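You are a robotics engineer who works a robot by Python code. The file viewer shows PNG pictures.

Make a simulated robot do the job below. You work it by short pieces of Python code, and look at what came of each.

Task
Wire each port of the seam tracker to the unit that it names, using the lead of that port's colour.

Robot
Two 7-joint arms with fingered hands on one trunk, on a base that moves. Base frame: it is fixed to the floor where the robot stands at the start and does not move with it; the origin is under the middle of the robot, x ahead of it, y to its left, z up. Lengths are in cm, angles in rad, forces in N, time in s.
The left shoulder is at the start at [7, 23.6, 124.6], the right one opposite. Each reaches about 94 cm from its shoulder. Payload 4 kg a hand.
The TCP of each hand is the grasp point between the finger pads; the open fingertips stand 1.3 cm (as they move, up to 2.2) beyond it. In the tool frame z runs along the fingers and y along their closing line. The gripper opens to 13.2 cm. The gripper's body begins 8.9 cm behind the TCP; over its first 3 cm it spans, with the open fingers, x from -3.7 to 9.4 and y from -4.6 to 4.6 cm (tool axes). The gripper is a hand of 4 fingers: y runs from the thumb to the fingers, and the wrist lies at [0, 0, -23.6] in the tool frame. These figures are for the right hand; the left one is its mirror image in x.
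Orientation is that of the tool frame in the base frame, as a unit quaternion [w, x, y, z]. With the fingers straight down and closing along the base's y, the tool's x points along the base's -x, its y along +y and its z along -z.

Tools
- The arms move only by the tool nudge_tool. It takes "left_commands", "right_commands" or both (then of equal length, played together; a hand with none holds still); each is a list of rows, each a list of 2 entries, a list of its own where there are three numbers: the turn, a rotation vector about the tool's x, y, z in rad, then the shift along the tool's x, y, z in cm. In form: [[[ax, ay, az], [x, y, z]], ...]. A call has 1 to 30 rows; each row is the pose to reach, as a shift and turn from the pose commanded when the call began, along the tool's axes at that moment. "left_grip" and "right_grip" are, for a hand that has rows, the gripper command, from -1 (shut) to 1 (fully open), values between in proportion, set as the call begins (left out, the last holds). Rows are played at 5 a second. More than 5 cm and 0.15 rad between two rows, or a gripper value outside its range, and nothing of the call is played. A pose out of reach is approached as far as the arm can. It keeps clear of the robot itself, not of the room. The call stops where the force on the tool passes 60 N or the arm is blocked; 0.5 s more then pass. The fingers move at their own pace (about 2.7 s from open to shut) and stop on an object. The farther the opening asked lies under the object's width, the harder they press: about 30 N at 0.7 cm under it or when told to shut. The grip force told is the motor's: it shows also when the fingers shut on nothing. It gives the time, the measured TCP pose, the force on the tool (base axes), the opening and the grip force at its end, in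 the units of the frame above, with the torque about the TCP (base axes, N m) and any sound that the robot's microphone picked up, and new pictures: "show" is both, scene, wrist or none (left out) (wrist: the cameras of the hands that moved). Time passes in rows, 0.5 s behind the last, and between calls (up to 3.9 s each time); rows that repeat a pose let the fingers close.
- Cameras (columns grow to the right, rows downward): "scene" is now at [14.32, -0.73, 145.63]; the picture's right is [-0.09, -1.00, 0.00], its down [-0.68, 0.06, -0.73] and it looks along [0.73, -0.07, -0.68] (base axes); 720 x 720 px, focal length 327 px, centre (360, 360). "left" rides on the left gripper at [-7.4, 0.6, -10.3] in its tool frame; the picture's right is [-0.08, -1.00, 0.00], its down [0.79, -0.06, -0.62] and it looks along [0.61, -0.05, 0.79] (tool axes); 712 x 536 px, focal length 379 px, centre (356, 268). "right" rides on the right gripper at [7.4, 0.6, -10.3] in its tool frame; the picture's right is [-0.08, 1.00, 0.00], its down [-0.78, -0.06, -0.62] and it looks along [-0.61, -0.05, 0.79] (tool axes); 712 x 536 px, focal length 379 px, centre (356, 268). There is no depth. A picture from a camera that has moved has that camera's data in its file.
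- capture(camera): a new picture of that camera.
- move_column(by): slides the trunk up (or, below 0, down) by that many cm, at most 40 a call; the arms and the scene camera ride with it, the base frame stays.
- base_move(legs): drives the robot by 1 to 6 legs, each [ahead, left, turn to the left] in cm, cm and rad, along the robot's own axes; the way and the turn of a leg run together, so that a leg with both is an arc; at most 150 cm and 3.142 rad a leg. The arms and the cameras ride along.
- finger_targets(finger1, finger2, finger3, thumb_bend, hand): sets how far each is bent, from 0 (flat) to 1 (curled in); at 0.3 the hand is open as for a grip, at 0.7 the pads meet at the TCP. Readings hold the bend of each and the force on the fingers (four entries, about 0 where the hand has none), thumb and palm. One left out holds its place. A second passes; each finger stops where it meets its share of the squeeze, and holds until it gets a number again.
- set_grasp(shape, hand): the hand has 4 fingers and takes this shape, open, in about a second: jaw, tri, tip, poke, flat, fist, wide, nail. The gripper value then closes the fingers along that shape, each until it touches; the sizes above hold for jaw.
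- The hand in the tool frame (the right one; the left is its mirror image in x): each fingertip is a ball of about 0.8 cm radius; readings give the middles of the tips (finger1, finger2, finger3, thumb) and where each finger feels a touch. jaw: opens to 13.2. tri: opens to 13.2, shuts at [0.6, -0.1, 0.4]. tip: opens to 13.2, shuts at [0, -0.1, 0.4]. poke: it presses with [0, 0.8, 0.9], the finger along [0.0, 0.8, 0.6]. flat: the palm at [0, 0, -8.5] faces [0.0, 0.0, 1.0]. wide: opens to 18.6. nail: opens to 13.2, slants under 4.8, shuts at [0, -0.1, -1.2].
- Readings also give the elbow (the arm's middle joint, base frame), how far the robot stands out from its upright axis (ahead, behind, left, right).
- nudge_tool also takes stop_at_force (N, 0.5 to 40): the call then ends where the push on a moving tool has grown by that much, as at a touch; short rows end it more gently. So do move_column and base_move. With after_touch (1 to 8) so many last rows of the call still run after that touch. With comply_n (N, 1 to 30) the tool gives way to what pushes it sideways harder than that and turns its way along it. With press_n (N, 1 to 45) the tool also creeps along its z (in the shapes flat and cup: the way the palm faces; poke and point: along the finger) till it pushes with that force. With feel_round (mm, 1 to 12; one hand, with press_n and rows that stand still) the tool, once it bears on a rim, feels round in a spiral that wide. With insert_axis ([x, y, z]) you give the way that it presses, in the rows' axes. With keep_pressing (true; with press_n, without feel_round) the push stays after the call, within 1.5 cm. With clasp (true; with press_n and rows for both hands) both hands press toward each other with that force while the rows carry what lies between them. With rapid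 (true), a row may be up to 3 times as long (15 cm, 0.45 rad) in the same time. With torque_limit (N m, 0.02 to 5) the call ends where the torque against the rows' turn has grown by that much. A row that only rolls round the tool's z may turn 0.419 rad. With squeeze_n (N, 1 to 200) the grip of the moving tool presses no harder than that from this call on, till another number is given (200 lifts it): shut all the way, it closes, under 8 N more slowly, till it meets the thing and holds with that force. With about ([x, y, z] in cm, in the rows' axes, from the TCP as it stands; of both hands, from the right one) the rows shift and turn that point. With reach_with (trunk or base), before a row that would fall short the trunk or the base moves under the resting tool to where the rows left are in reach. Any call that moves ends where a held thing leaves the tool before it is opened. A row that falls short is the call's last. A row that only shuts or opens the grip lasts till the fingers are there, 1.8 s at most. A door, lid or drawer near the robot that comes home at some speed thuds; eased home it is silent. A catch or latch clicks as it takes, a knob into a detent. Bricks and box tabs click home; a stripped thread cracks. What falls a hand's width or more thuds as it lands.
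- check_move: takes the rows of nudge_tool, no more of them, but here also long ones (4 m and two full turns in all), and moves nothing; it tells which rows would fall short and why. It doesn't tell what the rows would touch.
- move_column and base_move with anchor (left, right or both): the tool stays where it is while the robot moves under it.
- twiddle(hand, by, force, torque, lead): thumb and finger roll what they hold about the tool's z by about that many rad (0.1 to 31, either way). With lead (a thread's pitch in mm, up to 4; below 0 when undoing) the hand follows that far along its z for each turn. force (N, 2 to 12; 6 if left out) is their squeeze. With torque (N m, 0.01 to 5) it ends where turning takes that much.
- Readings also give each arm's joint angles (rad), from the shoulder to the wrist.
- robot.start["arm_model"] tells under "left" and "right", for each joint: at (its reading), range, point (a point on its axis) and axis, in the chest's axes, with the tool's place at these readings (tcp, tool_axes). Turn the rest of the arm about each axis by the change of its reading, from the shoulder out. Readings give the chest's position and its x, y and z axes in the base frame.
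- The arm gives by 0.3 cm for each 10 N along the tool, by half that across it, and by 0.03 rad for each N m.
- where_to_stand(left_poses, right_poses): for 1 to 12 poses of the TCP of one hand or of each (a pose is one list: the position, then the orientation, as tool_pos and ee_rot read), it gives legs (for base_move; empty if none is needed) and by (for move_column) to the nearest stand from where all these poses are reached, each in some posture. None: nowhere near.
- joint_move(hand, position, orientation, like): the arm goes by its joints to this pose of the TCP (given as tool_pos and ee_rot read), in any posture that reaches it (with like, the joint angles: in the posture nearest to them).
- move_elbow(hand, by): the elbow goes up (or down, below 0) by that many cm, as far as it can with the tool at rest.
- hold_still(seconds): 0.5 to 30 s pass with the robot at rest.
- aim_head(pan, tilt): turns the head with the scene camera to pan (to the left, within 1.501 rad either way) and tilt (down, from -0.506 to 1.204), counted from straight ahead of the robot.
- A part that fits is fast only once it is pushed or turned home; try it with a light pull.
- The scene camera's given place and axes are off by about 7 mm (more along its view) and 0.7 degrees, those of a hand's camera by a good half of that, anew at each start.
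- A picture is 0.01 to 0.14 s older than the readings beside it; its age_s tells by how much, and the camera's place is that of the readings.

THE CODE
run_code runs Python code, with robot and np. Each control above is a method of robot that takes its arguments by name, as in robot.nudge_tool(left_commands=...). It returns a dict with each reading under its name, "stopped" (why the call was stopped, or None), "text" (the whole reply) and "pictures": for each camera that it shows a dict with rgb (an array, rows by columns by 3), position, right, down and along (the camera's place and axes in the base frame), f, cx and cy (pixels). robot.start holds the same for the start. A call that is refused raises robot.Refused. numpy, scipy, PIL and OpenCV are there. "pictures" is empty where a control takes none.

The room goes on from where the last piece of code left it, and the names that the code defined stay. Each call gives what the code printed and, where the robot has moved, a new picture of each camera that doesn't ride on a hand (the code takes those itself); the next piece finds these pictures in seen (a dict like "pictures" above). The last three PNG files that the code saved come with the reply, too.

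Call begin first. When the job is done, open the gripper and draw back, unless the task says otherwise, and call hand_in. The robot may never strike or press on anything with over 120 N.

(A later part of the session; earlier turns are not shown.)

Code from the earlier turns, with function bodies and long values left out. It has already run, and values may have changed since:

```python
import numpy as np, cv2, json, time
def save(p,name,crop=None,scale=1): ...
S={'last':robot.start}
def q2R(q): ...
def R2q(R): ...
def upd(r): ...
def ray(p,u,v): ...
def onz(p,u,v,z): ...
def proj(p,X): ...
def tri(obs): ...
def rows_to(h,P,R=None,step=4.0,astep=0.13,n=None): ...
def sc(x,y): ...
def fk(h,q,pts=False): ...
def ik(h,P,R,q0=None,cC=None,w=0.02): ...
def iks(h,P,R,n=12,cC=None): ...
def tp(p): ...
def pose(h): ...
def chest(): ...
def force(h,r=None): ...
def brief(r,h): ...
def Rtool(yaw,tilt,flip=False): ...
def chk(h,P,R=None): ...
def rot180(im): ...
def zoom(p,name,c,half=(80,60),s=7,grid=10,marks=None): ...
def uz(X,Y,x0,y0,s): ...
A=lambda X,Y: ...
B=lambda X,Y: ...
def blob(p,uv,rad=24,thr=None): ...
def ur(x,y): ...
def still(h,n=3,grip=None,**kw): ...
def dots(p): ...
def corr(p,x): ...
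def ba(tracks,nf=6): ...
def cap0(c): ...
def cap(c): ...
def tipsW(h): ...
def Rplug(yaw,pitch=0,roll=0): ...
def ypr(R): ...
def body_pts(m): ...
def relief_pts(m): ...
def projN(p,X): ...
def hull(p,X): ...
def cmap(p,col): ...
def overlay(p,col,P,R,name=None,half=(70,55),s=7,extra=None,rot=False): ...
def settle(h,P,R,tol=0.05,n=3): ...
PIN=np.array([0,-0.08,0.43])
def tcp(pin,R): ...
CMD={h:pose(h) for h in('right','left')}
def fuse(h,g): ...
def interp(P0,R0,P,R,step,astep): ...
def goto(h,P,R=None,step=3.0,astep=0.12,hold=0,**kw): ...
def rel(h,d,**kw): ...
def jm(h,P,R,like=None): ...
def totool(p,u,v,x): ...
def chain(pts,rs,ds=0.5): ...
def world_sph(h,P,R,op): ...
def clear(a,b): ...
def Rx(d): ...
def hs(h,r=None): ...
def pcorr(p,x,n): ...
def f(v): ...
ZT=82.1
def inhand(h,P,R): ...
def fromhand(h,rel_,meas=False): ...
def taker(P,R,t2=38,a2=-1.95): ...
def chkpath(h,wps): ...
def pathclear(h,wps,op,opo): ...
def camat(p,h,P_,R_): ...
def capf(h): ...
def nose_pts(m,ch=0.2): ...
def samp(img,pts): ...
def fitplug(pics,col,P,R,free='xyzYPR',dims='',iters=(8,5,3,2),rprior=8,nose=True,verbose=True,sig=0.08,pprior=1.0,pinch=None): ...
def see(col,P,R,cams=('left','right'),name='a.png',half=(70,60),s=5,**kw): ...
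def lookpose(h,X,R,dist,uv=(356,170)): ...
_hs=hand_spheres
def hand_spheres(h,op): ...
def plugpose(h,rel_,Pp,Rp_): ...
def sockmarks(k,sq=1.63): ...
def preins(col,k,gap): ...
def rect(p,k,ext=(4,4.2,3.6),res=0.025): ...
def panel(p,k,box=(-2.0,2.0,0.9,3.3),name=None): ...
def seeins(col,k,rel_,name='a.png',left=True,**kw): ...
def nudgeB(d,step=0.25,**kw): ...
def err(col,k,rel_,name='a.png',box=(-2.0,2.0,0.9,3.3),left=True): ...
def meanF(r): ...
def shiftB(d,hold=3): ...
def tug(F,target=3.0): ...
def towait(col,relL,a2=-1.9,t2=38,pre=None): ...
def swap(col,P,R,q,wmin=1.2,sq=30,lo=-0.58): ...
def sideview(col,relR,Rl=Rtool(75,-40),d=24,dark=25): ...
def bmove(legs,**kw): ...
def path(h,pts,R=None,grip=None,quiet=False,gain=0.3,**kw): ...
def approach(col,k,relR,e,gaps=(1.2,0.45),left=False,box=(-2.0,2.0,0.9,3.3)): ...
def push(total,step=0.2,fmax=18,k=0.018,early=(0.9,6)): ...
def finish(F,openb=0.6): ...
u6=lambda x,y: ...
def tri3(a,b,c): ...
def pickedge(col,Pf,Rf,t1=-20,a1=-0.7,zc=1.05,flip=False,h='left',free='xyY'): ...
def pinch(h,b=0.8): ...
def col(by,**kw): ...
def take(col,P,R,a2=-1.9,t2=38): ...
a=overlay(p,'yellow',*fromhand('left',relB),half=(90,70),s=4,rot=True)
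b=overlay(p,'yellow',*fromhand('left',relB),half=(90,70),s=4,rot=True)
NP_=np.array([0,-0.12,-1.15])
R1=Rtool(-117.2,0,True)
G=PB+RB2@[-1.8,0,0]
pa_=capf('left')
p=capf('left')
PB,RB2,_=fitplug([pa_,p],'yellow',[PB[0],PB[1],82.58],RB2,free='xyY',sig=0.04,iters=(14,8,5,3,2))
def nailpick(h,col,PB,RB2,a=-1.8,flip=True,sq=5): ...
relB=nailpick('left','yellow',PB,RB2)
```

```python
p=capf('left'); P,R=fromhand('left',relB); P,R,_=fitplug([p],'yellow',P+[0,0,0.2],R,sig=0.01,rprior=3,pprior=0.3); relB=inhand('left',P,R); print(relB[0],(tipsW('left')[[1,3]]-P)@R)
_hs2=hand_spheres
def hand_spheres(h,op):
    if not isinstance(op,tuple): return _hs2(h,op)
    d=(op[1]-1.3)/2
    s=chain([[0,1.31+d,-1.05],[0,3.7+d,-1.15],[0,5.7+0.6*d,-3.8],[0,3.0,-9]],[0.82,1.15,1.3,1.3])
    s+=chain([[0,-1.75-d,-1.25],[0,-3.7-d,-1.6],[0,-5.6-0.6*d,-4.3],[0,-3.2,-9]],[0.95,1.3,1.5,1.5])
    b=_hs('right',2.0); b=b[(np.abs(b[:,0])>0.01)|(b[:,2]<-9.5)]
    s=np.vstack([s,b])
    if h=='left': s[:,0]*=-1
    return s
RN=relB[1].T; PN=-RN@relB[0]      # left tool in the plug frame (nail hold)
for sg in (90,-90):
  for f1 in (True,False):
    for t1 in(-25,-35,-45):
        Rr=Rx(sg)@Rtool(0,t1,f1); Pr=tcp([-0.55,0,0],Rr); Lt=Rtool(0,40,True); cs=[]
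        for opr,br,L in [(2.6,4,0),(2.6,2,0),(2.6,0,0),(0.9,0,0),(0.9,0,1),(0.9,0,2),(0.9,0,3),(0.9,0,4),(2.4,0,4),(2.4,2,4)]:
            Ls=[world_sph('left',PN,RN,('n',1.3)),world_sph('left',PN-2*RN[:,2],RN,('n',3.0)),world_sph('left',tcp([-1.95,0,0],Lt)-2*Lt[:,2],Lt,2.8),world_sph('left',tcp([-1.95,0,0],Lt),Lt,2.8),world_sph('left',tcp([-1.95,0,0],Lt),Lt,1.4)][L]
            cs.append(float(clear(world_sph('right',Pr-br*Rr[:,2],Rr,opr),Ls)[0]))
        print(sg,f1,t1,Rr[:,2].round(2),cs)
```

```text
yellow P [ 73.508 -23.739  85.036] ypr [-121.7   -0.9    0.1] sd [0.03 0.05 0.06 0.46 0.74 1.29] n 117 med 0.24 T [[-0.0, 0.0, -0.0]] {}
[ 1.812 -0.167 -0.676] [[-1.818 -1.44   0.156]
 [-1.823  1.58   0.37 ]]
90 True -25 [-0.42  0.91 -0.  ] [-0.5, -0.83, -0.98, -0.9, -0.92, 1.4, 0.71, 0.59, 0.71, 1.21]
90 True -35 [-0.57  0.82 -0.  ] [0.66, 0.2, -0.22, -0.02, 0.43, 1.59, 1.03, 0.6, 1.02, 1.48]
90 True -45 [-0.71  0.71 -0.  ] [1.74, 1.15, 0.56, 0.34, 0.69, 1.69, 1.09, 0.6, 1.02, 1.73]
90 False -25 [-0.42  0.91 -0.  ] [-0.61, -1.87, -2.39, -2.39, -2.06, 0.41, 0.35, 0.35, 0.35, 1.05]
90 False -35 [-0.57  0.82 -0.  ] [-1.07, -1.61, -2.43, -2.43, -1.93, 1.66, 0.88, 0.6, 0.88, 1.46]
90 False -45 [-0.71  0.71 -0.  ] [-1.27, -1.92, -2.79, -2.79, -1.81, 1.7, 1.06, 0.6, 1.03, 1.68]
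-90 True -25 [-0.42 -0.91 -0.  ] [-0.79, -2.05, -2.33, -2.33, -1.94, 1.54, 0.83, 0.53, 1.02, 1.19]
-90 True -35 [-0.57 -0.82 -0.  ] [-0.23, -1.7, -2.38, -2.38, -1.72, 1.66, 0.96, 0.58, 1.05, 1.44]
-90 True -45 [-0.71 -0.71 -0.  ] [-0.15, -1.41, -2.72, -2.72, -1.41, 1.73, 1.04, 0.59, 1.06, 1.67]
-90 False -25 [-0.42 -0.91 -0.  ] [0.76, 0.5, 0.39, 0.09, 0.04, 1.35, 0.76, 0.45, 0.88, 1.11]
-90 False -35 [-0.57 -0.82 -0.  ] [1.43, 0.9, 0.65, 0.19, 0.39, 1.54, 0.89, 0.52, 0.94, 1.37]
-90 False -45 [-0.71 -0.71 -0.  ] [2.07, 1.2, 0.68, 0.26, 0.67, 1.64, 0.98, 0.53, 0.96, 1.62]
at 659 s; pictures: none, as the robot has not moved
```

```python
RRel=Rx(-90)@Rtool(0,-38,False); LT=Rtool(0,40,True)
for X in ([66,-18,100],[70,-16,100]):
  for yaw in (180,200,220):
    Rp_=Rplug(yaw,0,0); X=np.array(X,float)
    a=ik('left',X+Rp_@PN,Rp_@RN); b=ik('left',X+Rp_@[-2,0,0],Rp_@LT,q0=a[0]); c=ik('right',X,Rp_@RRel,q0=np.array([1.25,1,-2.05,2.1,0.8,-0.3,-2.1]))
    print(X,yaw,[(x[0].round(1).tolist(),round(x[1],3),round(x[2],2)) for x in(a,b,c)])
```

```text
[ 66. -18. 100.] 180 [([2.1, -0.0, -2.1, 1.5, -1.1, 0.5, -1.6], np.float64(0.0), np.float64(0.36)), ([2.0, -0.3, -2.5, 1.0, -0.8, 1.5, -1.7], np.float64(0.379), np.float64(0.02)), ([0.6, 1.1, -1.3, 2.2, 0.3, -0.0, -2.3], np.float64(0.0), np.float64(0.35))]
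[ 66. -18. 100.] 200 [([2.0, -0.0, -2.1, 1.5, -1.1, 0.5, -1.3], np.float64(0.0), np.float64(0.38)), ([1.9, -0.1, -2.5, 1.0, -0.5, 1.5, -1.2], np.float64(0.0), np.float64(0.05)), ([0.8, 1.1, -1.3, 2.0, 0.1, 0.4, -2.2], np.float64(0.0), np.float64(0.56))]
[ 66. -18. 100.] 220 [([2.0, 0.0, -2.1, 1.5, -1.1, 0.5, -0.9], np.float64(0.0), np.float64(0.38)), ([1.8, 0.1, -2.1, 1.2, -0.9, 1.1, -1.2], np.float64(0.0), np.float64(0.44)), ([1.0, 0.9, -1.5, 1.7, -0.1, 0.9, -2.1], np.float64(0.0), np.float64(0.83))]
[ 70. -16. 100.] 180 [([2.0, -0.0, -2.2, 1.3, -1.1, 0.6, -1.8], np.float64(0.0), np.float64(0.36)), ([1.9, -0.2, -2.5, 0.9, -0.9, 1.5, -1.8], np.float64(0.628), np.float64(0.02)), ([0.7, 1.0, -1.4, 2.0, 0.3, -0.0, -2.2], np.float64(0.0), np.float64(0.47))]
[ 70. -16. 100.] 200 [([2.0, -0.0, -2.1, 1.4, -1.1, 0.6, -1.4], np.float64(0.0), np.float64(0.36)), ([1.9, -0.1, -2.5, 0.9, -0.6, 1.5, -1.4], np.float64(0.185), np.float64(0.02)), ([0.9, 1.0, -1.4, 1.8, 0.1, 0.4, -2.1], np.float64(0.0), np.float64(0.68))]
[ 70. -16. 100.] 220 [([2.0, 0.0, -2.1, 1.4, -1.1, 0.6, -1.1], np.float64(0.0), np.float64(0.36)), ([1.9, 0.0, -2.3, 1.0, -0.8, 1.3, -1.2], np.float64(0.0), np.float64(0.26)), ([1.1, 0.8, -1.6, 1.5, -0.0, 0.9, -2.1], np.float64(0.0), np.float64(0.93))]
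at 659 s; pictures: none, as the robot has not moved
```

```python
r=still('left',4,-1,squeeze_n=7); hs('left')
XP=np.array([67,-18,100.]); RP=Rplug(220,0,0)
T,Rh=plugpose('left',relB,XP,RP)
goto('left',T,Rh,step=1.0,astep=0.04,hold=2); hs('left')
assert S['last']['left_opening']>0.9
p=capf('left'); P,R=fromhand('left',relB); P,R,_=fitplug([p],'yellow',P,R,sig=0.01,rprior=3,pprior=0.2); overlay(p,'yellow',P,R,'a.png',half=(90,70),s=4,rot=True)
def helper(P,R,a1=-0.55):
    Rr=R@RRel; return tcp(P+R@[a1,0,0],Rr),Rr
Pr,Rr=helper(P,R); W=Pr-9*Rr[:,2]
wps=[([66,-40,106],Rtool(80,30)),([66,-36,104],Rplug(120,0,-45)@Rtool(0,38)),(W,Rr)]
pathclear('right',wps,2.6,('n',1.3)); chkpath('right',wps)
```

```text
left nail open 1.11 gf 7.6 bend [0.26, 0.72, 0.18, 0.55] ff [0.0, 6.6, 0.1, 0.0, 6.6, 0.1] tips [[-2.27, 7.75, 0.3], [-0.04, 1.34, -0.97], [2.3, 8.55, 0.07], [0.03, -1.71, -1.25]]
t=664.0 left pos=[ 68.32 -16.6   99.05] F=[-0.4  0.7 -0.1] T=[ 0.01 -0.01  0.  ] open=1.11 gf=7.0 q=[ 1.97  0.03 -1.98  1.46 -1.22  0.45 -1.  ] stop=None
left nail open 1.11 gf 7.0 bend [0.26, 0.72, 0.18, 0.55] ff [0.0, 6.5, 0.0, 0.0, 6.6, 0.1] tips [[-2.27, 7.75, 0.3], [-0.04, 1.34, -0.97], [2.3, 8.55, 0.07], [0.03, -1.71, -1.25]]
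yellow P [ 67.032 -17.959  99.943] ypr [-139.9    0.8    1.2] sd [0.04 0.04 0.05 0.45 0.78 1.32] n 109 med 0.16 T [[0.0, 0.0, 0.0]] {}
clearance, lowest z [(10.97, 103.6), (12.38, 95.5), (4.7, 89.0)]
10 every row is in reach
at 664 s; pictures: scene, a.png
```

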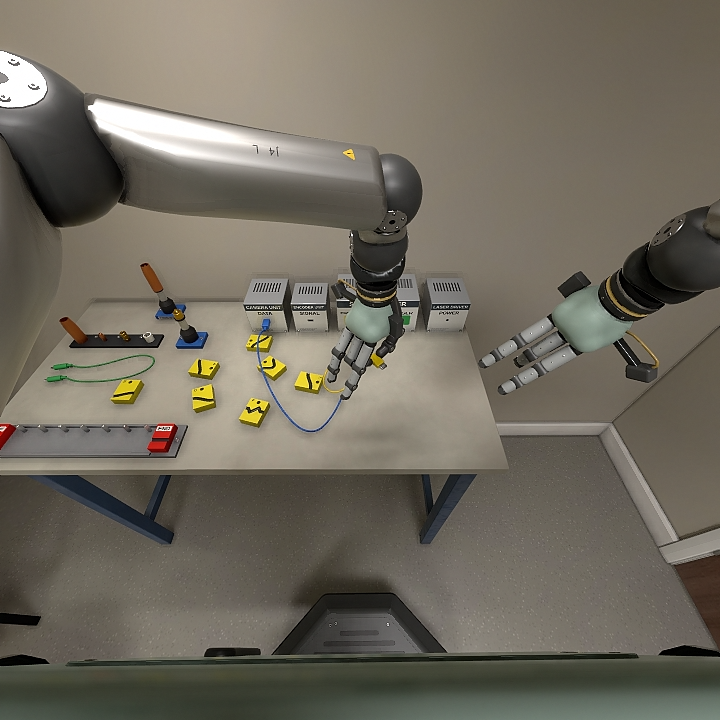

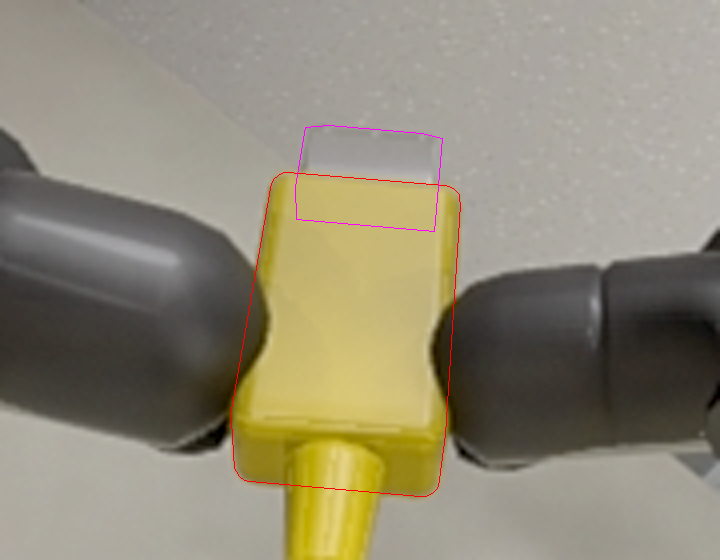

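```python
still('right',6,-0.62,squeeze_n=15); hs('right')
for P_,R_ in wps:
    r=goto('right',P_,R_); assert not r['stopped']
P,R,_=see('yellow',P,R,pprior=0.2,rprior=2,name='b.png')
Pr,Rr=helper(P,R); pathclear('right',[(Pr-3*Rr[:,2],Rr),(Pr,Rr)],2.5,('n',1.2))
goto('right',Pr-3*Rr[:,2],Rr,step=1,stop_at_force=3)
P,R,_=see('yellow',P,R,pprior=0.2,rprior=2)
```

```text
right tip open 2.61 gf 0.1 bend [0.01, 0.62, 0.01, 0.62] ff [0.0, 0.0, 0.0, 0.0, 0.0, 0.0] tips [[2.29, 10.19, -1.18], [-0.08, 2.1, 0.57], [-2.28, 10.32, -1.28], [-0.05, -2.2, 0.29]]
t=669.1 right pos=[ 66.07 -39.98 106.12] F=[-0.   0.1  0.3] T=[0.02 0.01 0.03] open=2.62 gf=0.0 q=[ 2.21  1.16 -2.12  1.92 -1.06  0.55 -0.52] stop=None
t=671.6 right pos=[ 65.96 -35.89 103.76] F=[1.1 0.7 0.4] T=[ 0.   -0.01  0.01] open=2.62 gf=0.0 q=[ 1.99  1.36 -2.15  1.96 -0.56  0.63 -1.51] stop=None
t=673.7 right pos=[ 67.92 -27.05 100.  ] F=[0.3 0.3 0.1] T=[ 0.    0.05 -0.01] open=2.62 gf=0.0 q=[ 1.32  1.02 -1.96  1.56  0.32  1.06 -1.88] stop=None
yellow P [ 66.944 -18.014  99.982] ypr [-139.9    1.     0.6] sd [0.06 0.07 0.06 0.41 0.62 0.88] n 167 med 0.23 T [[0.07, 0.03, -0.05], [-0.09, -0.04, 0.06]] {}
clearance, lowest z [(1.35, 88.9), (0.68, 88.8)]
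t=676.5 right pos=[ 67.37 -20.96 100.01] F=[-0.5 -0.2 -0.6] T=[-0.01  0.02 -0.01] open=2.62 gf=0.0 q=[ 1.32  0.95 -1.95  1.63  0.3   0.92 -1.9 ] stop=None
yellow P [ 66.918 -18.03   99.962] ypr [-140.2    1.5    0.6] sd [0.06 0.07 0.06 0.39 0.51 0.7 ] n 193 med 0.28 T [[0.08, 0.04, -0.05], [-0.09, -0.04, 0.05]] {}
at 677 s; pictures: scene, b.png, a.png
```

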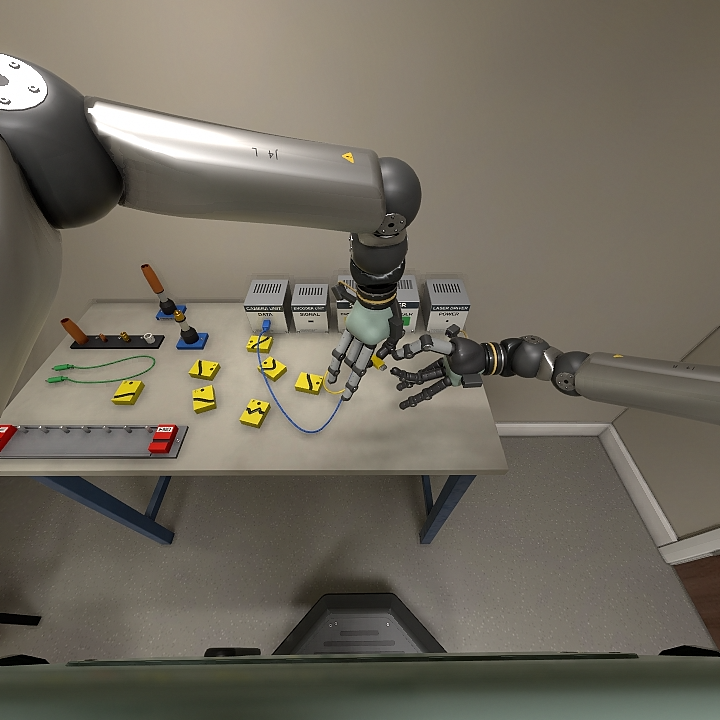

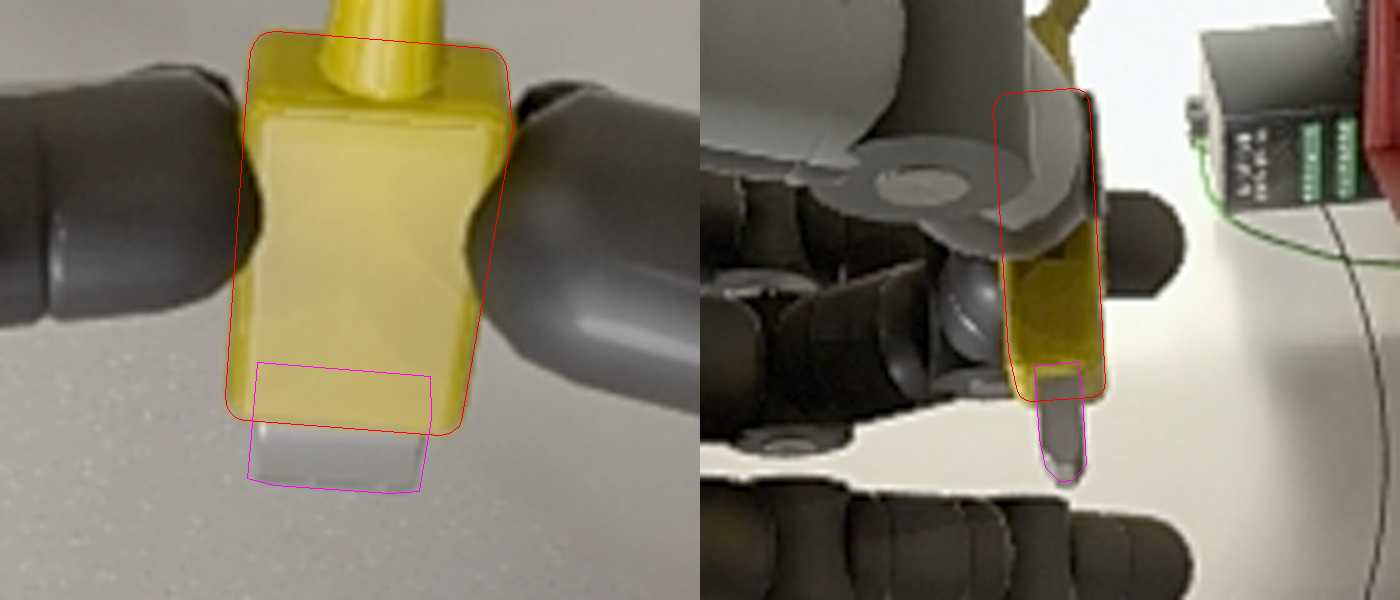

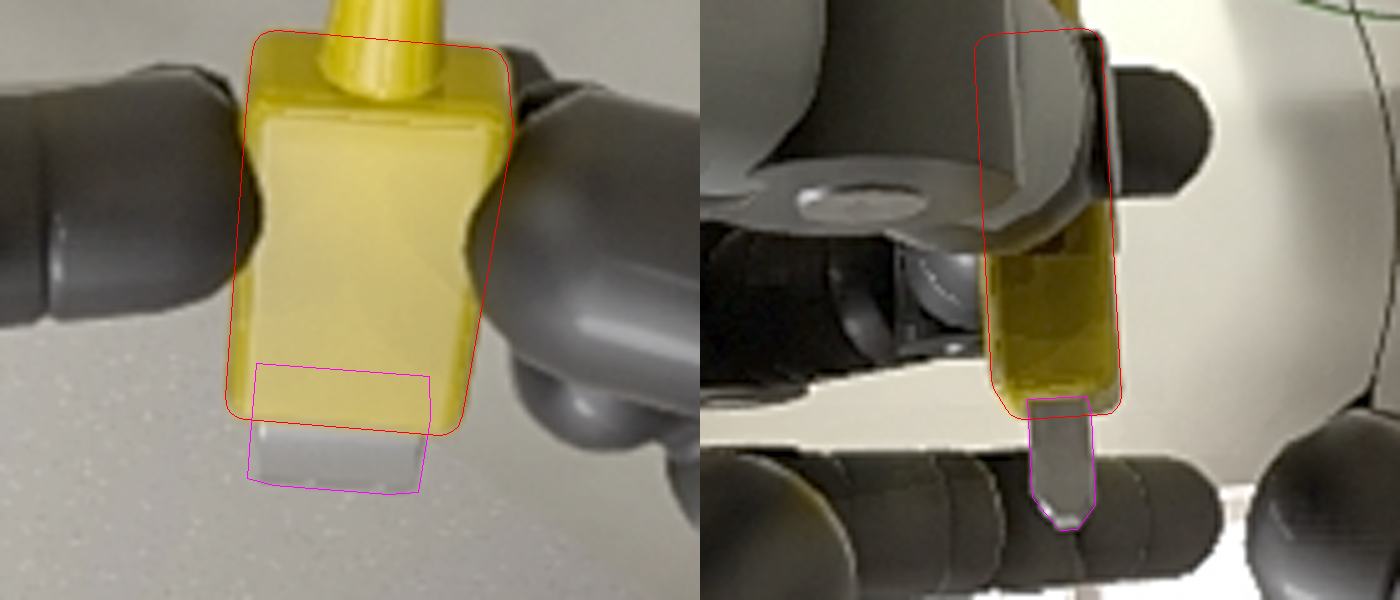

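```python
import inspect
print(P,ypr(R),relB,S)
```

```text
[ 66.918 -18.03   99.962] [-140.16     1.543    0.579] (array([ 1.812, -0.167, -0.676]), array([[ 1.   ,  0.001,  0.015],
       [ 0.   , -1.   ,  0.01 ],
       [ 0.015, -0.01 , -1.   ]])) {'last': {'stopped': None, 'text': "clock: 676.5\nleft_tool_pos: [64.16, -28.56, 99.18]\nleft_ee_rot: [-0.006, -0.257, 0.966, 0.0]\nleft_force: [0.2, -1.2, -0.1]\nleft_wrist_torque: [0.01, -0.02, 0.02]\nleft_opening: 1.11\nleft_grip_force: 6.9\nleft_shape: nail\nleft_bend: [0.26, 0.72, 0.19, 0.55]\nleft_finger forces: [0.0, 6.9, 0.1, 0.0, 6.9, 0.1]\nleft_fingertips: [[-2.27, 7.75, 0.3], [-0.01, 1.21, -1.1], [2.29, 8.36, 0.15], [-0.09, -1.73, -1.23]]\nleft_touch: [-, [0.0, 0.71, -1.1], -, [-0.05, -1.12, -1.23]]\nleft_joint angles: [1.962, 0.033, -1.974, 1.475, -1.213, 0.435, -1.002]\nleft_elbow: [55.28, -1.63, 137.55]\nright_tool_pos: [62.53, -32.68, 100.01]\nright_ee_rot: [-0.699, 0.712, -0.053, 0.047]\nright_force: [-0.5, -0.1, -0.6]\nright_wrist_torque: [-0.01, 0.02, -0.01]\nright_opening: 2.62\nright_grip_force: 0.0\nright_shape: tip\nright_bend: [0.01, 0.62, 0.01, 0.62]\nright_finger forces: [0.1, 0.0, 0.0, 0.0, 0.0, 0.0]\nright_fingertips: [[2.29, 10.19, -1.18], [-0.08, 2.1, 0.57], [-2.28, 10.32, -1.28], [-0.05, -2.2, 0.29]]\nright_joint angles: [1.316, 0.949, -1.951, 1.63, 0.298, 0.925, -1.901]\nright_elbow: [31.36, -70.16, 118.38]\nright joints allow a turn about the tool's z of: [5.76, -1.396]\ntrunk travel left (down, up): [-73.1, 20.9]\nrobot x, y, heading: [12.17, -15.97, -0.178]\nstands out: [63.0, 28.8, 30.3, 58.1]\nchest position: [12.73, -15.94, 125.49]\nchest axes: [[0.9836, -0.1804, -0.0039], [0.1804, 0.9836, 0.0014], [0.0036, -0.0021, 1.0]]\nhead pan, tilt: [0.0, 0.852]", 'clock': 676.5, 'left_tool_pos': [64.16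, -28.56, 99.18], 'left_ee_rot': [-0.006, -0.257, 0.966, 0.0], 'left_force': [0.2, -1.2, -0.1], 'left_wrist_torque': [0.01, -0.02, 0.02], 'left_opening': 1.11, 'left_grip_force': 6.9, 'left_shape': 'nail', 'left_bend': [0.26, 0.72, 0.19, 0.55], 'left_finger forces': [0.0, 6.9, 0.1, 0.0, 6.9, 0.1], 'left_fingertips': [[-2.27, 7.75, 0.3], [-0.01, 1.21, -1.1], [2.29, 8.36, 0.15], [-0.09, -1.73, -1.23]], 'left_touch': [None, [0.0, 0.71, -1.1], None, [-0.05, -1.12, -1.23]], 'left_joint angles': [1.962, 0.033, -1.974, 1.475, -1.213, 0.435, -1.002], 'left_elbow': [55.28, -1.63, 137.55], 'right_tool_pos': [62.53, -32.68, 100.01], 'right_ee_rot': [-0.699, 0.712, -0.053, 0.047], 'right_force': [-0.5, -0.1, -0.6], 'right_wrist_torque': [-0.01, 0.02, -0.01], 'right_opening': 2.62, 'right_grip_force': 0.0, 'right_shape': 'tip', 'right_bend': [0.01, 0.62, 0.01, 0.62], 'right_finger forces': [0.1, 0.0, 0.0, 0.0, 0.0, 0.0], 'right_fingertips': [[2.29, 10.19, -1.18], [-0.08, 2.1, 0.57], [-2.28, 10.32, -1.28], [-0.05, -2.2, 0.29]], 'right_joint angles': [1.316, 0.949, -1.951, 1.63, 0.298, 0.925, -1.901], 'right_elbow': [31.36, -70.16, 118.38], "right joints allow a turn about the tool's z of": [5.76, -1.396], 'trunk travel left (down, up)': [-73.1, 20.9], 'robot x, y, heading': [12.17, -15.97, -0.178], 'stands out': [63.0, 28.8, 30.3, 58.1], 'chest position': [12.73, -15.94, 125.49], 'chest axes': [[0.9836, -0.1804, -0.0039], [0.1804, 0.9836, 0.0014], [0.0036, -0.0021, 1.0]], 'head pan, tilt': [0.0, 0.852], 'pictures': {}}, 'T': array([[ 0.081,  0.036, -0.053],
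       [-0.085, -0.038,  0.049]]), 'heard': []}
at 677 s; pictures: none, as the robot has not moved
```

```python
P,R,ps=see('yellow',P,R,pprior=0.3,rprior=3)
Pr,Rr=helper(P+S['T'][1],R)
pathclear('right',[(Pr,Rr)],2.6,('n',1.1))
r=goto('right',Pr,Rr,step=0.4,stop_at_force=3); hs('left'); hs('right')
P,R,ps=see('yellow',P,R,half=(90,70),s=4,pprior=0.3,rprior=3,name='b.png')
q=R.T@(CMD['right'][0]+CMD['right'][1]@PIN-(P+S['T'][1])); print('pinch in plug frame',q)
```

```text
yellow P [ 66.921 -18.031  99.966] ypr [-140.1    1.5    0.6] sd [0.06 0.07 0.06 0.4  0.47 0.69] n 193 med 0.26 T [[0.08, 0.04, -0.05], [-0.08, -0.04, 0.05]] {}
clearance, lowest z [(0.77, 88.8)]
t=678.5 right pos=[ 67.25 -18.13 100.  ] F=[-0.3  0.1  0.3] T=[-0.02  0.03  0.01] open=2.62 gf=0.1 q=[ 1.34  0.9  -1.99  1.66  0.33  0.86 -1.87] stop=None
left nail open 1.11 gf 7.1 bend [0.26, 0.72, 0.19, 0.55] ff [0.1, 6.9, 0.0, 0.0, 6.7, 0.0] tips [[-2.27, 7.75, 0.3], [-0.01, 1.21, -1.1], [2.29, 8.36, 0.15], [-0.09, -1.73, -1.23]]
right tip open 2.62 gf 0.1 bend [0.01, 0.62, 0.01, 0.62] ff [0.0, 0.1, 0.1, 0.0, 0.1, 0.0] tips [[2.29, 10.19, -1.18], [-0.08, 2.1, 0.57], [-2.28, 10.32, -1.28], [-0.05, -2.2, 0.29]]
yellow P [ 66.975 -18.027  99.975] ypr [-139.8    1.3    1.2] sd [0.07 0.07 0.06 0.41 0.45 0.53] n 184 med 0.18 T [[0.05, 0.04, -0.04], [-0.04, -0.04, 0.04]] {}
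pinch in plug frame [-0.475 -0.065  0.02 ]
at 679 s; pictures: scene, a.png, b.png
```

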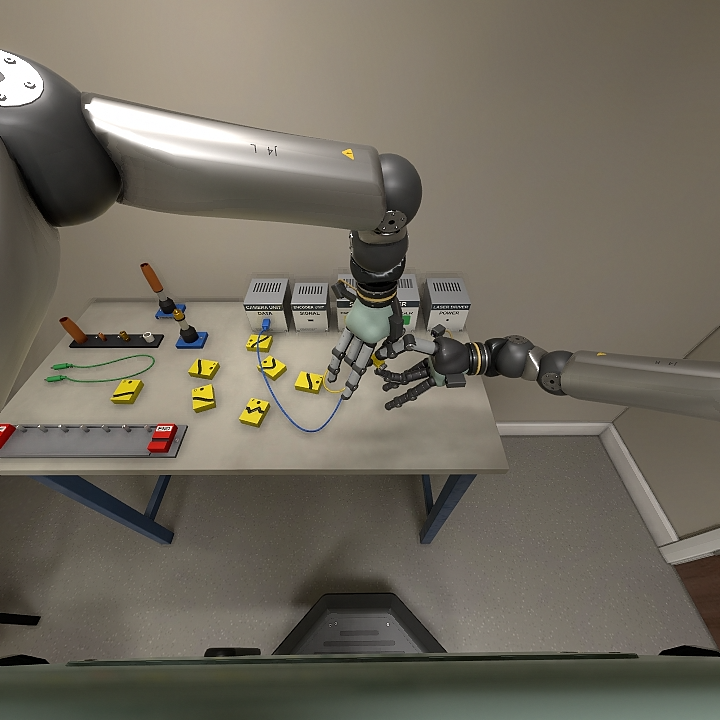

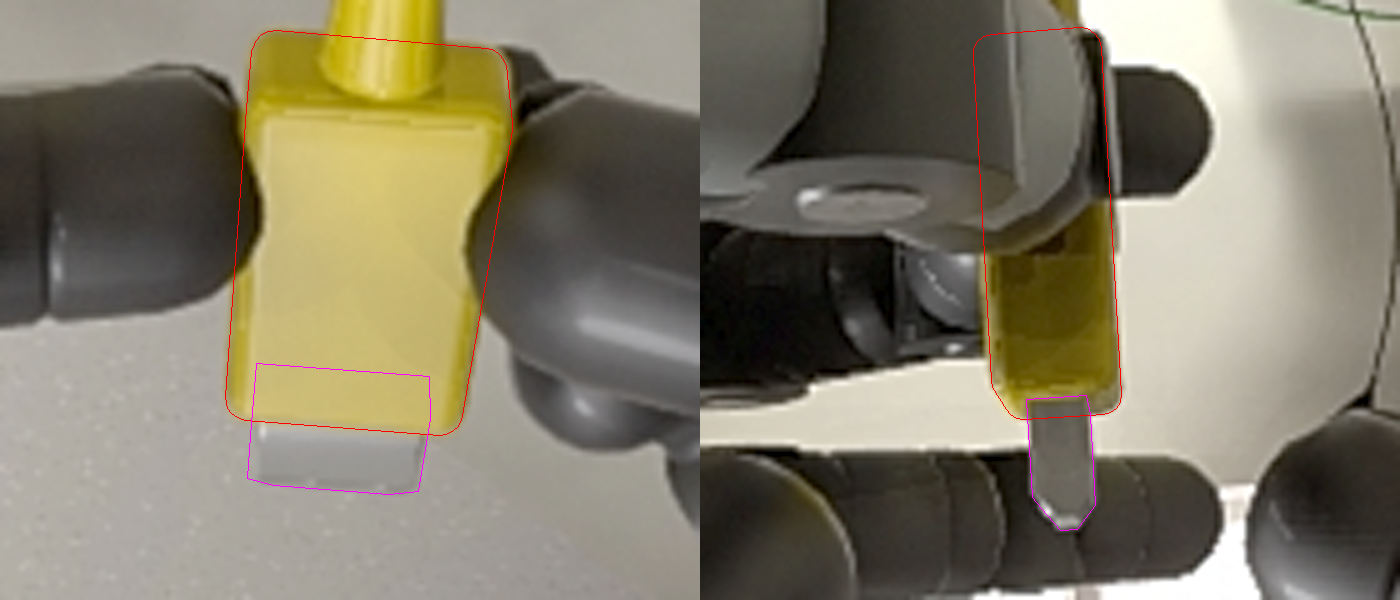

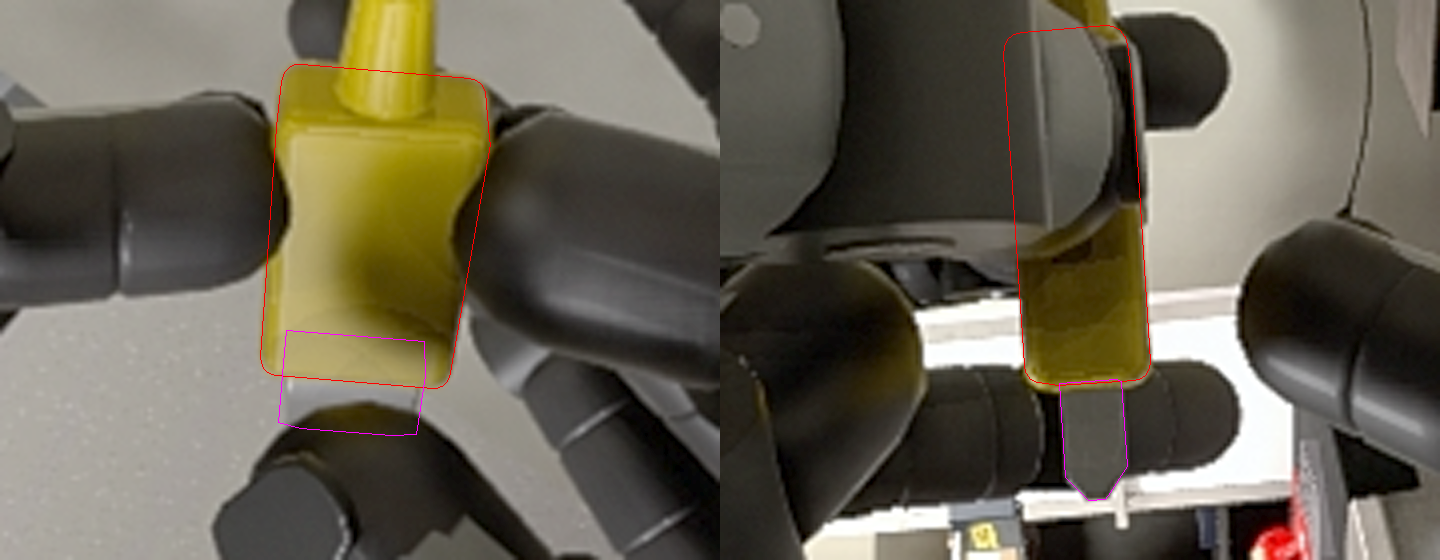

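```python
goto('right',CMD['right'][0]+R@(np.array([-0.62,0,0])-q),step=0.3,gain=0,stop_at_force=3)
relH=inhand('right',P+S['T'][1],R)
r=still('right',10,-1,squeeze_n=15); hs('right'); hs('left'); brief(r,'right'); brief(r,'left')
P,R,ps=see('yellow',P,R,half=(90,70),s=4,pprior=0.3,rprior=3,name='b.png')
```

```text
t=679.2 right pos=[ 67.35 -18.1   99.94] F=[-0.1 -0.5 -0.6] T=[ 0.02 -0.01  0.02] open=2.62 gf=0.2 q=[ 1.34  0.9  -1.99  1.65  0.33  0.86 -1.87] stop=None
right tip open 0.69 gf 14.8 bend [0.26, 0.7, 0.27, 0.67] ff [0.1, 13.5, 0.0, 0.0, 12.6, 0.1] tips [[2.27, 7.78, 0.43], [-0.01, 0.91, 0.57], [-2.27, 7.69, 0.25], [0.0, -1.31, 0.32]]
left nail open 1.16 gf 7.2 bend [0.26, 0.73, 0.19, 0.55] ff [0.1, 7.0, 0.0, 0.1, 7.7, 0.0] tips [[-2.27, 7.75, 0.3], [-0.01, 1.21, -1.1], [2.29, 8.36, 0.15], [0.0, -1.7, -1.3]]
t=682.4 right pos=[ 67.35 -18.06  99.89] F=[0.6 0.1 0.1] T=[-0.02  0.02 -0.02] open=0.69 gf=14.8 q=[ 1.34  0.9  -1.99  1.65  0.33  0.86 -1.87] stop=None
t=682.4 left pos=[ 68.24 -16.63  99.21] F=[-0.2 -2.3  1.4] T=[0.   0.05 0.02] open=1.16 gf=7.2 q=[ 1.97  0.03 -1.97  1.47 -1.22  0.44 -1.  ] stop=None
yellow P [ 66.988 -18.035 100.076] ypr [-139.4    2.    -0.5] sd [0.07 0.07 0.06 0.5  0.69 0.7 ] n 104 med 0.19 T [[0.04, 0.04, -0.07], [-0.04, -0.04, 0.08]] {}
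at 682 s; pictures: scene, b.png
```

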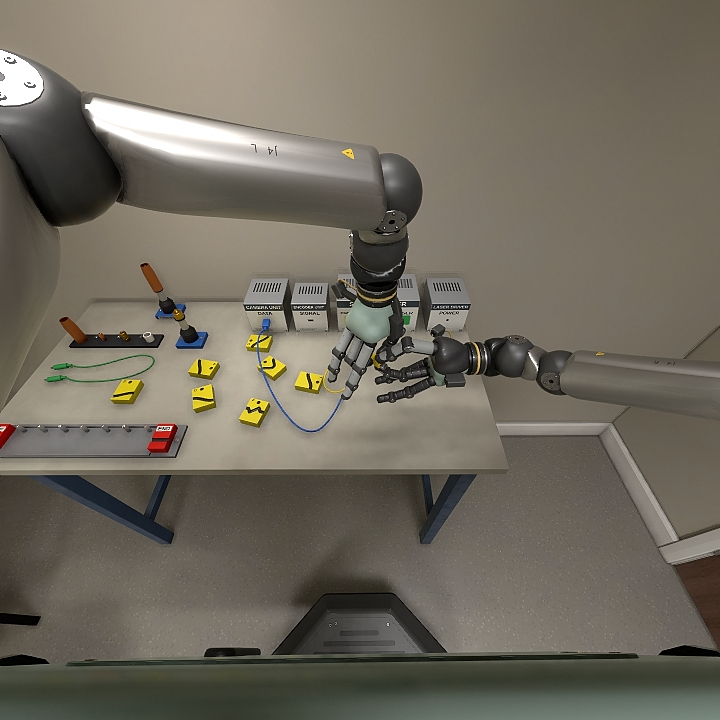

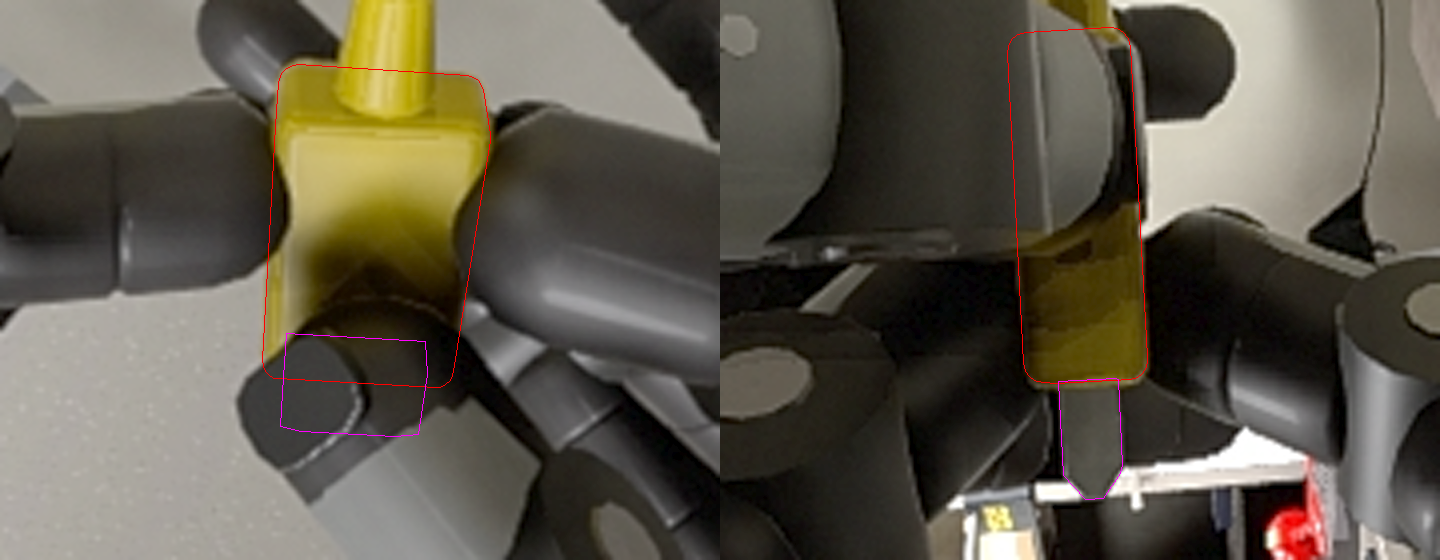

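```python
r=still('left',6,-0.55); hs('left'); hs('right')
P,R,ps=see('yellow',P,R,half=(90,70),s=4,pprior=0.3,rprior=3,name='a.png')
r=goto('left',CMD['left'][0]+[0,0,3.5],step=0.6,stop_at_force=3); hs('right')
P,R,ps=see('yellow',P,R,half=(90,70),s=4,pprior=0.3,rprior=3,name='b.png')
```

```text
left nail open 2.95 gf 0.0 bend [0.0, 0.66, 0.01, 0.5] ff [0.0, 0.1, 0.0, 0.0, 0.1, 0.0] tips [[-2.28, 10.31, -1.11], [0.03, 2.34, -1.06], [2.3, 10.2, -1.25], [-0.05, -2.4, -1.18]]
right tip open 0.69 gf 15.2 bend [0.26, 0.7, 0.27, 0.67] ff [0.0, 13.2, 0.0, 0.0, 13.2, 0.0] tips [[2.27, 7.78, 0.43], [-0.01, 0.91, 0.57], [-2.27, 7.69, 0.25], [0.0, -1.31, 0.32]]
yellow P [ 66.995 -18.088 100.071] ypr [-139.3    2.3    0.3] sd [0.07 0.07 0.06 0.43 1.02 1.29] n 123 med 0.38 T [[0.02, 0.03, -0.04], [-0.02, -0.03, 0.04]] {}
t=686.7 left pos=[ 68.27 -16.68 102.67] F=[-0.4 -0.6 -0.4] T=[-0.02  0.01 -0.01] open=2.95 gf=0.0 q=[ 2.02  0.04 -1.94  1.47 -1.26  0.5  -1.02] stop=None
right tip open 0.69 gf 15.1 bend [0.26, 0.7, 0.27, 0.67] ff [0.0, 13.3, 0.0, 0.0, 13.2, 0.0] tips [[2.27, 7.78, 0.43], [-0.01, 0.91, 0.57], [-2.27, 7.69, 0.25], [0.0, -1.31, 0.32]]
yellow P [ 66.984 -18.052 100.126] ypr [-138.7    0.9   -2. ] sd [0.07 0.06 0.07 0.63 0.26 0.66] n 165 med 0.18 T [[0.05, 0.03, -0.03], [-0.05, -0.03, 0.03]] {}
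at 687 s; pictures: scene, a.png, b.png
```

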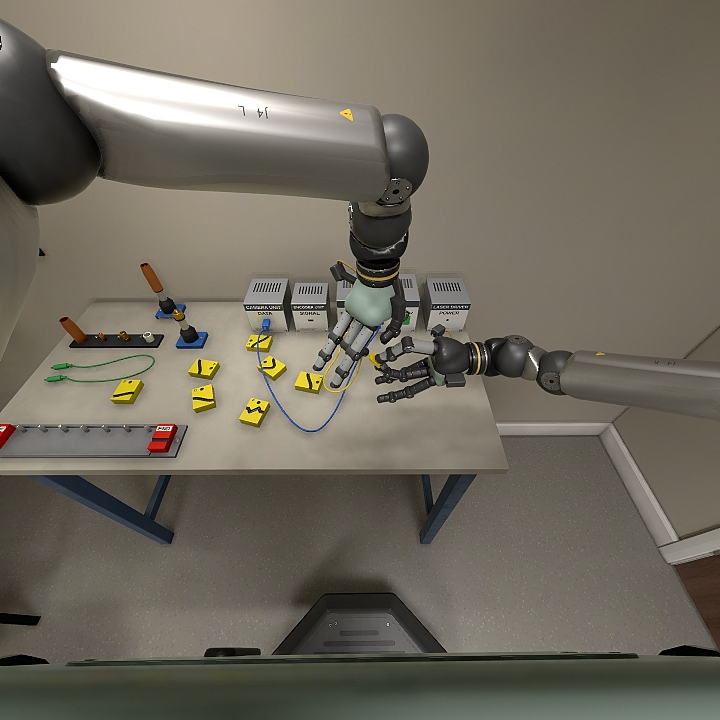

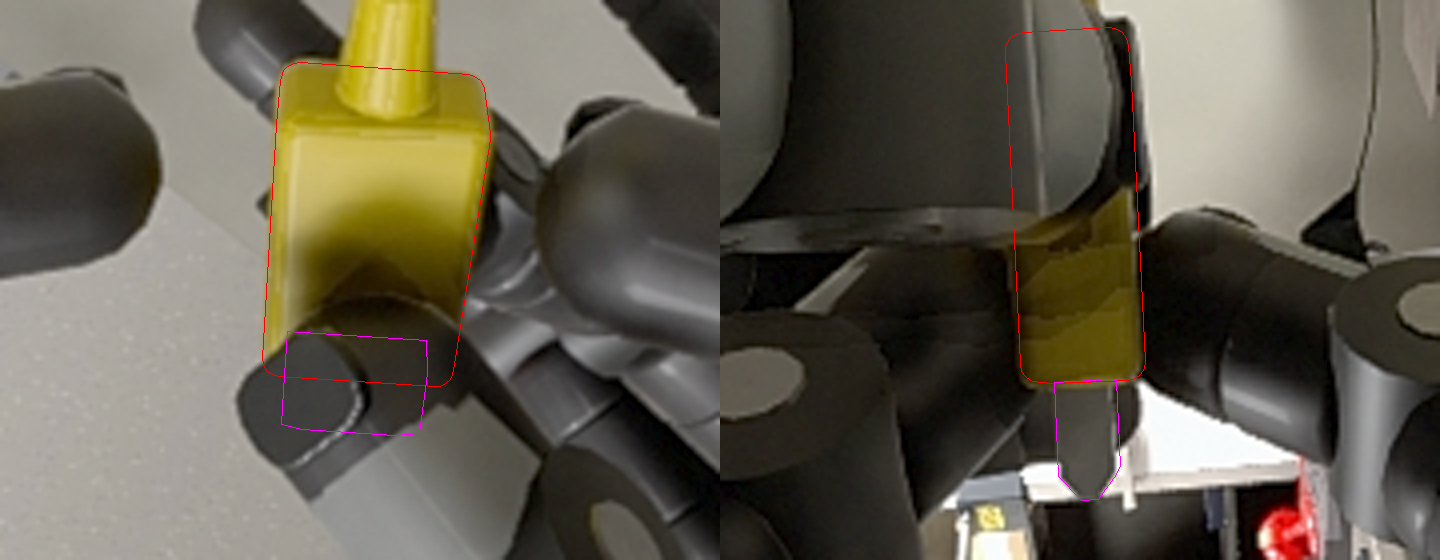

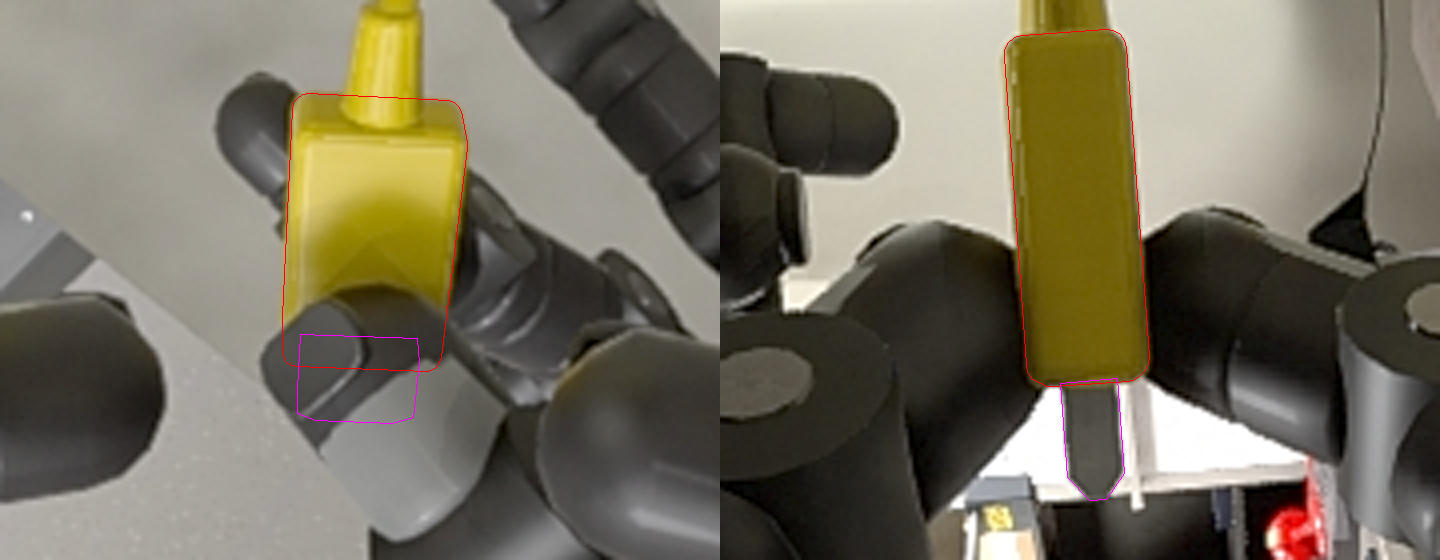

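```python
relH=inhand('right',P+S['T'][1],R)
def ltake(P,R,a2=-2.0):
    R2=R@LT; return tcp(P+R@[a2,0,0],R2),R2
P2,R2=ltake(P,R)
W=P2-9*R2[:,2]
wps=[(CMD['left'][0]+[0,0,5],CMD['left'][1]),(W,R2)]
pathclear('left',wps,('n',3.0),0.7); chkpath('left',wps)
for op in (13,8,3):
    print(op,clear(world_sph('left',W,R2,op),world_sph('right',*CMD['right'],0.7))[0])
for d in (6,4,2,1,0):
    print(d,clear(world_sph('left',P2-d*R2[:,2],R2,2.8),world_sph('right',*CMD['right'],0.7))[0])
print(W,P2)
```

```text
clearance, lowest z [(1.55, 102.7), (4.29, 104.8)]
4 every row is in reach
13 8.84
8 8.08
3 7.64
6 4.85
4 3.11
2 1.65
1 1.14
0 0.9
[ 73.243 -12.788 107.218] [ 68.654 -16.496 100.421]
at 687 s; pictures: scene
```

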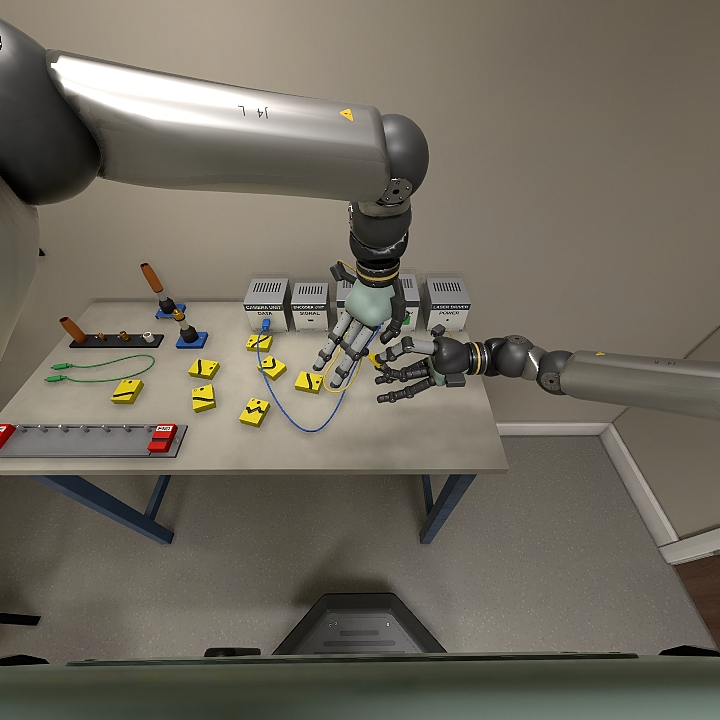

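```python
for P_,R_ in wps:
    r=goto('left',P_,R_,step=2,astep=0.1); assert not r['stopped']
upd(robot.set_grasp(shape='tip',hand='left')); r=still('left',10,-0.58,squeeze_n=30); hs('left')
P,R,ps=see('yellow',P,R,pprior=0.3,rprior=3,name='a.png')
P2,R2=ltake(P,R)
r=goto('left',P2-3*R2[:,2],R2,step=1,stop_at_force=3)
P,R,ps=see('yellow',P,R,half=(90,70),s=4,pprior=0.3,rprior=3,name='b.png'); hs('right')
```

```text
t=687.9 left pos=[ 68.27 -16.63 107.74] F=[ 0.8 -0.6 -0.6] T=[ 0.01 -0.01  0.01] open=2.95 gf=0.1 q=[ 2.14  0.02 -1.97  1.44 -1.26  0.62 -1.04] stop=None
t=690.1 left pos=[ 73.21 -12.83 107.13] F=[-0.1 -0.2  0.9] T=[-0.    0.01  0.  ] open=2.95 gf=0.1 q=[ 1.94 -0.06 -2.46  0.8  -1.04  1.59 -1.44] stop=None
left tip open 2.82 gf 0.1 bend [0.01, 0.62, 0.01, 0.61] ff [0.0, 0.1, 0.1, 0.0, 0.1, 0.1] tips [[-2.28, 10.31, -1.11], [0.04, 2.18, 0.53], [2.3, 10.2, -1.25], [0.06, -2.43, 0.43]]
yellow P [ 66.875 -17.998 100.136] ypr [-140.5    1.2   -1.1] sd [0.07 0.07 0.06 0.95 0.25 1.81] n 157 med 0.26 T [[0.04, -0.02, -0.02], [-0.04, 0.03, 0.02]] {}
t=698.2 left pos=[ 70.13 -15.38 102.66] F=[-0.1  0.2  0. ] T=[ 0.01 -0.03  0.  ] open=2.82 gf=0.1 q=[ 1.86  0.03 -2.2   0.93 -1.16  1.31 -1.47] stop=None
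yellow P [ 66.882 -17.975 100.125] ypr [-139.5    1.1   -2. ] sd [0.07 0.08 0.06 0.81 0.29 0.68] n 150 med 0.22 T [[0.06, -0.0, -0.03], [-0.06, 0.01, 0.03]] {}
right tip open 0.69 gf 14.9 bend [0.26, 0.7, 0.27, 0.67] ff [0.1, 13.2, 0.1, 0.0, 13.2, 0.0] tips [[2.27, 7.78, 0.43], [-0.01, 0.91, 0.57], [-2.27, 7.69, 0.25], [0.0, -1.31, 0.32]]
at 698 s; pictures: scene, a.png, b.png
```

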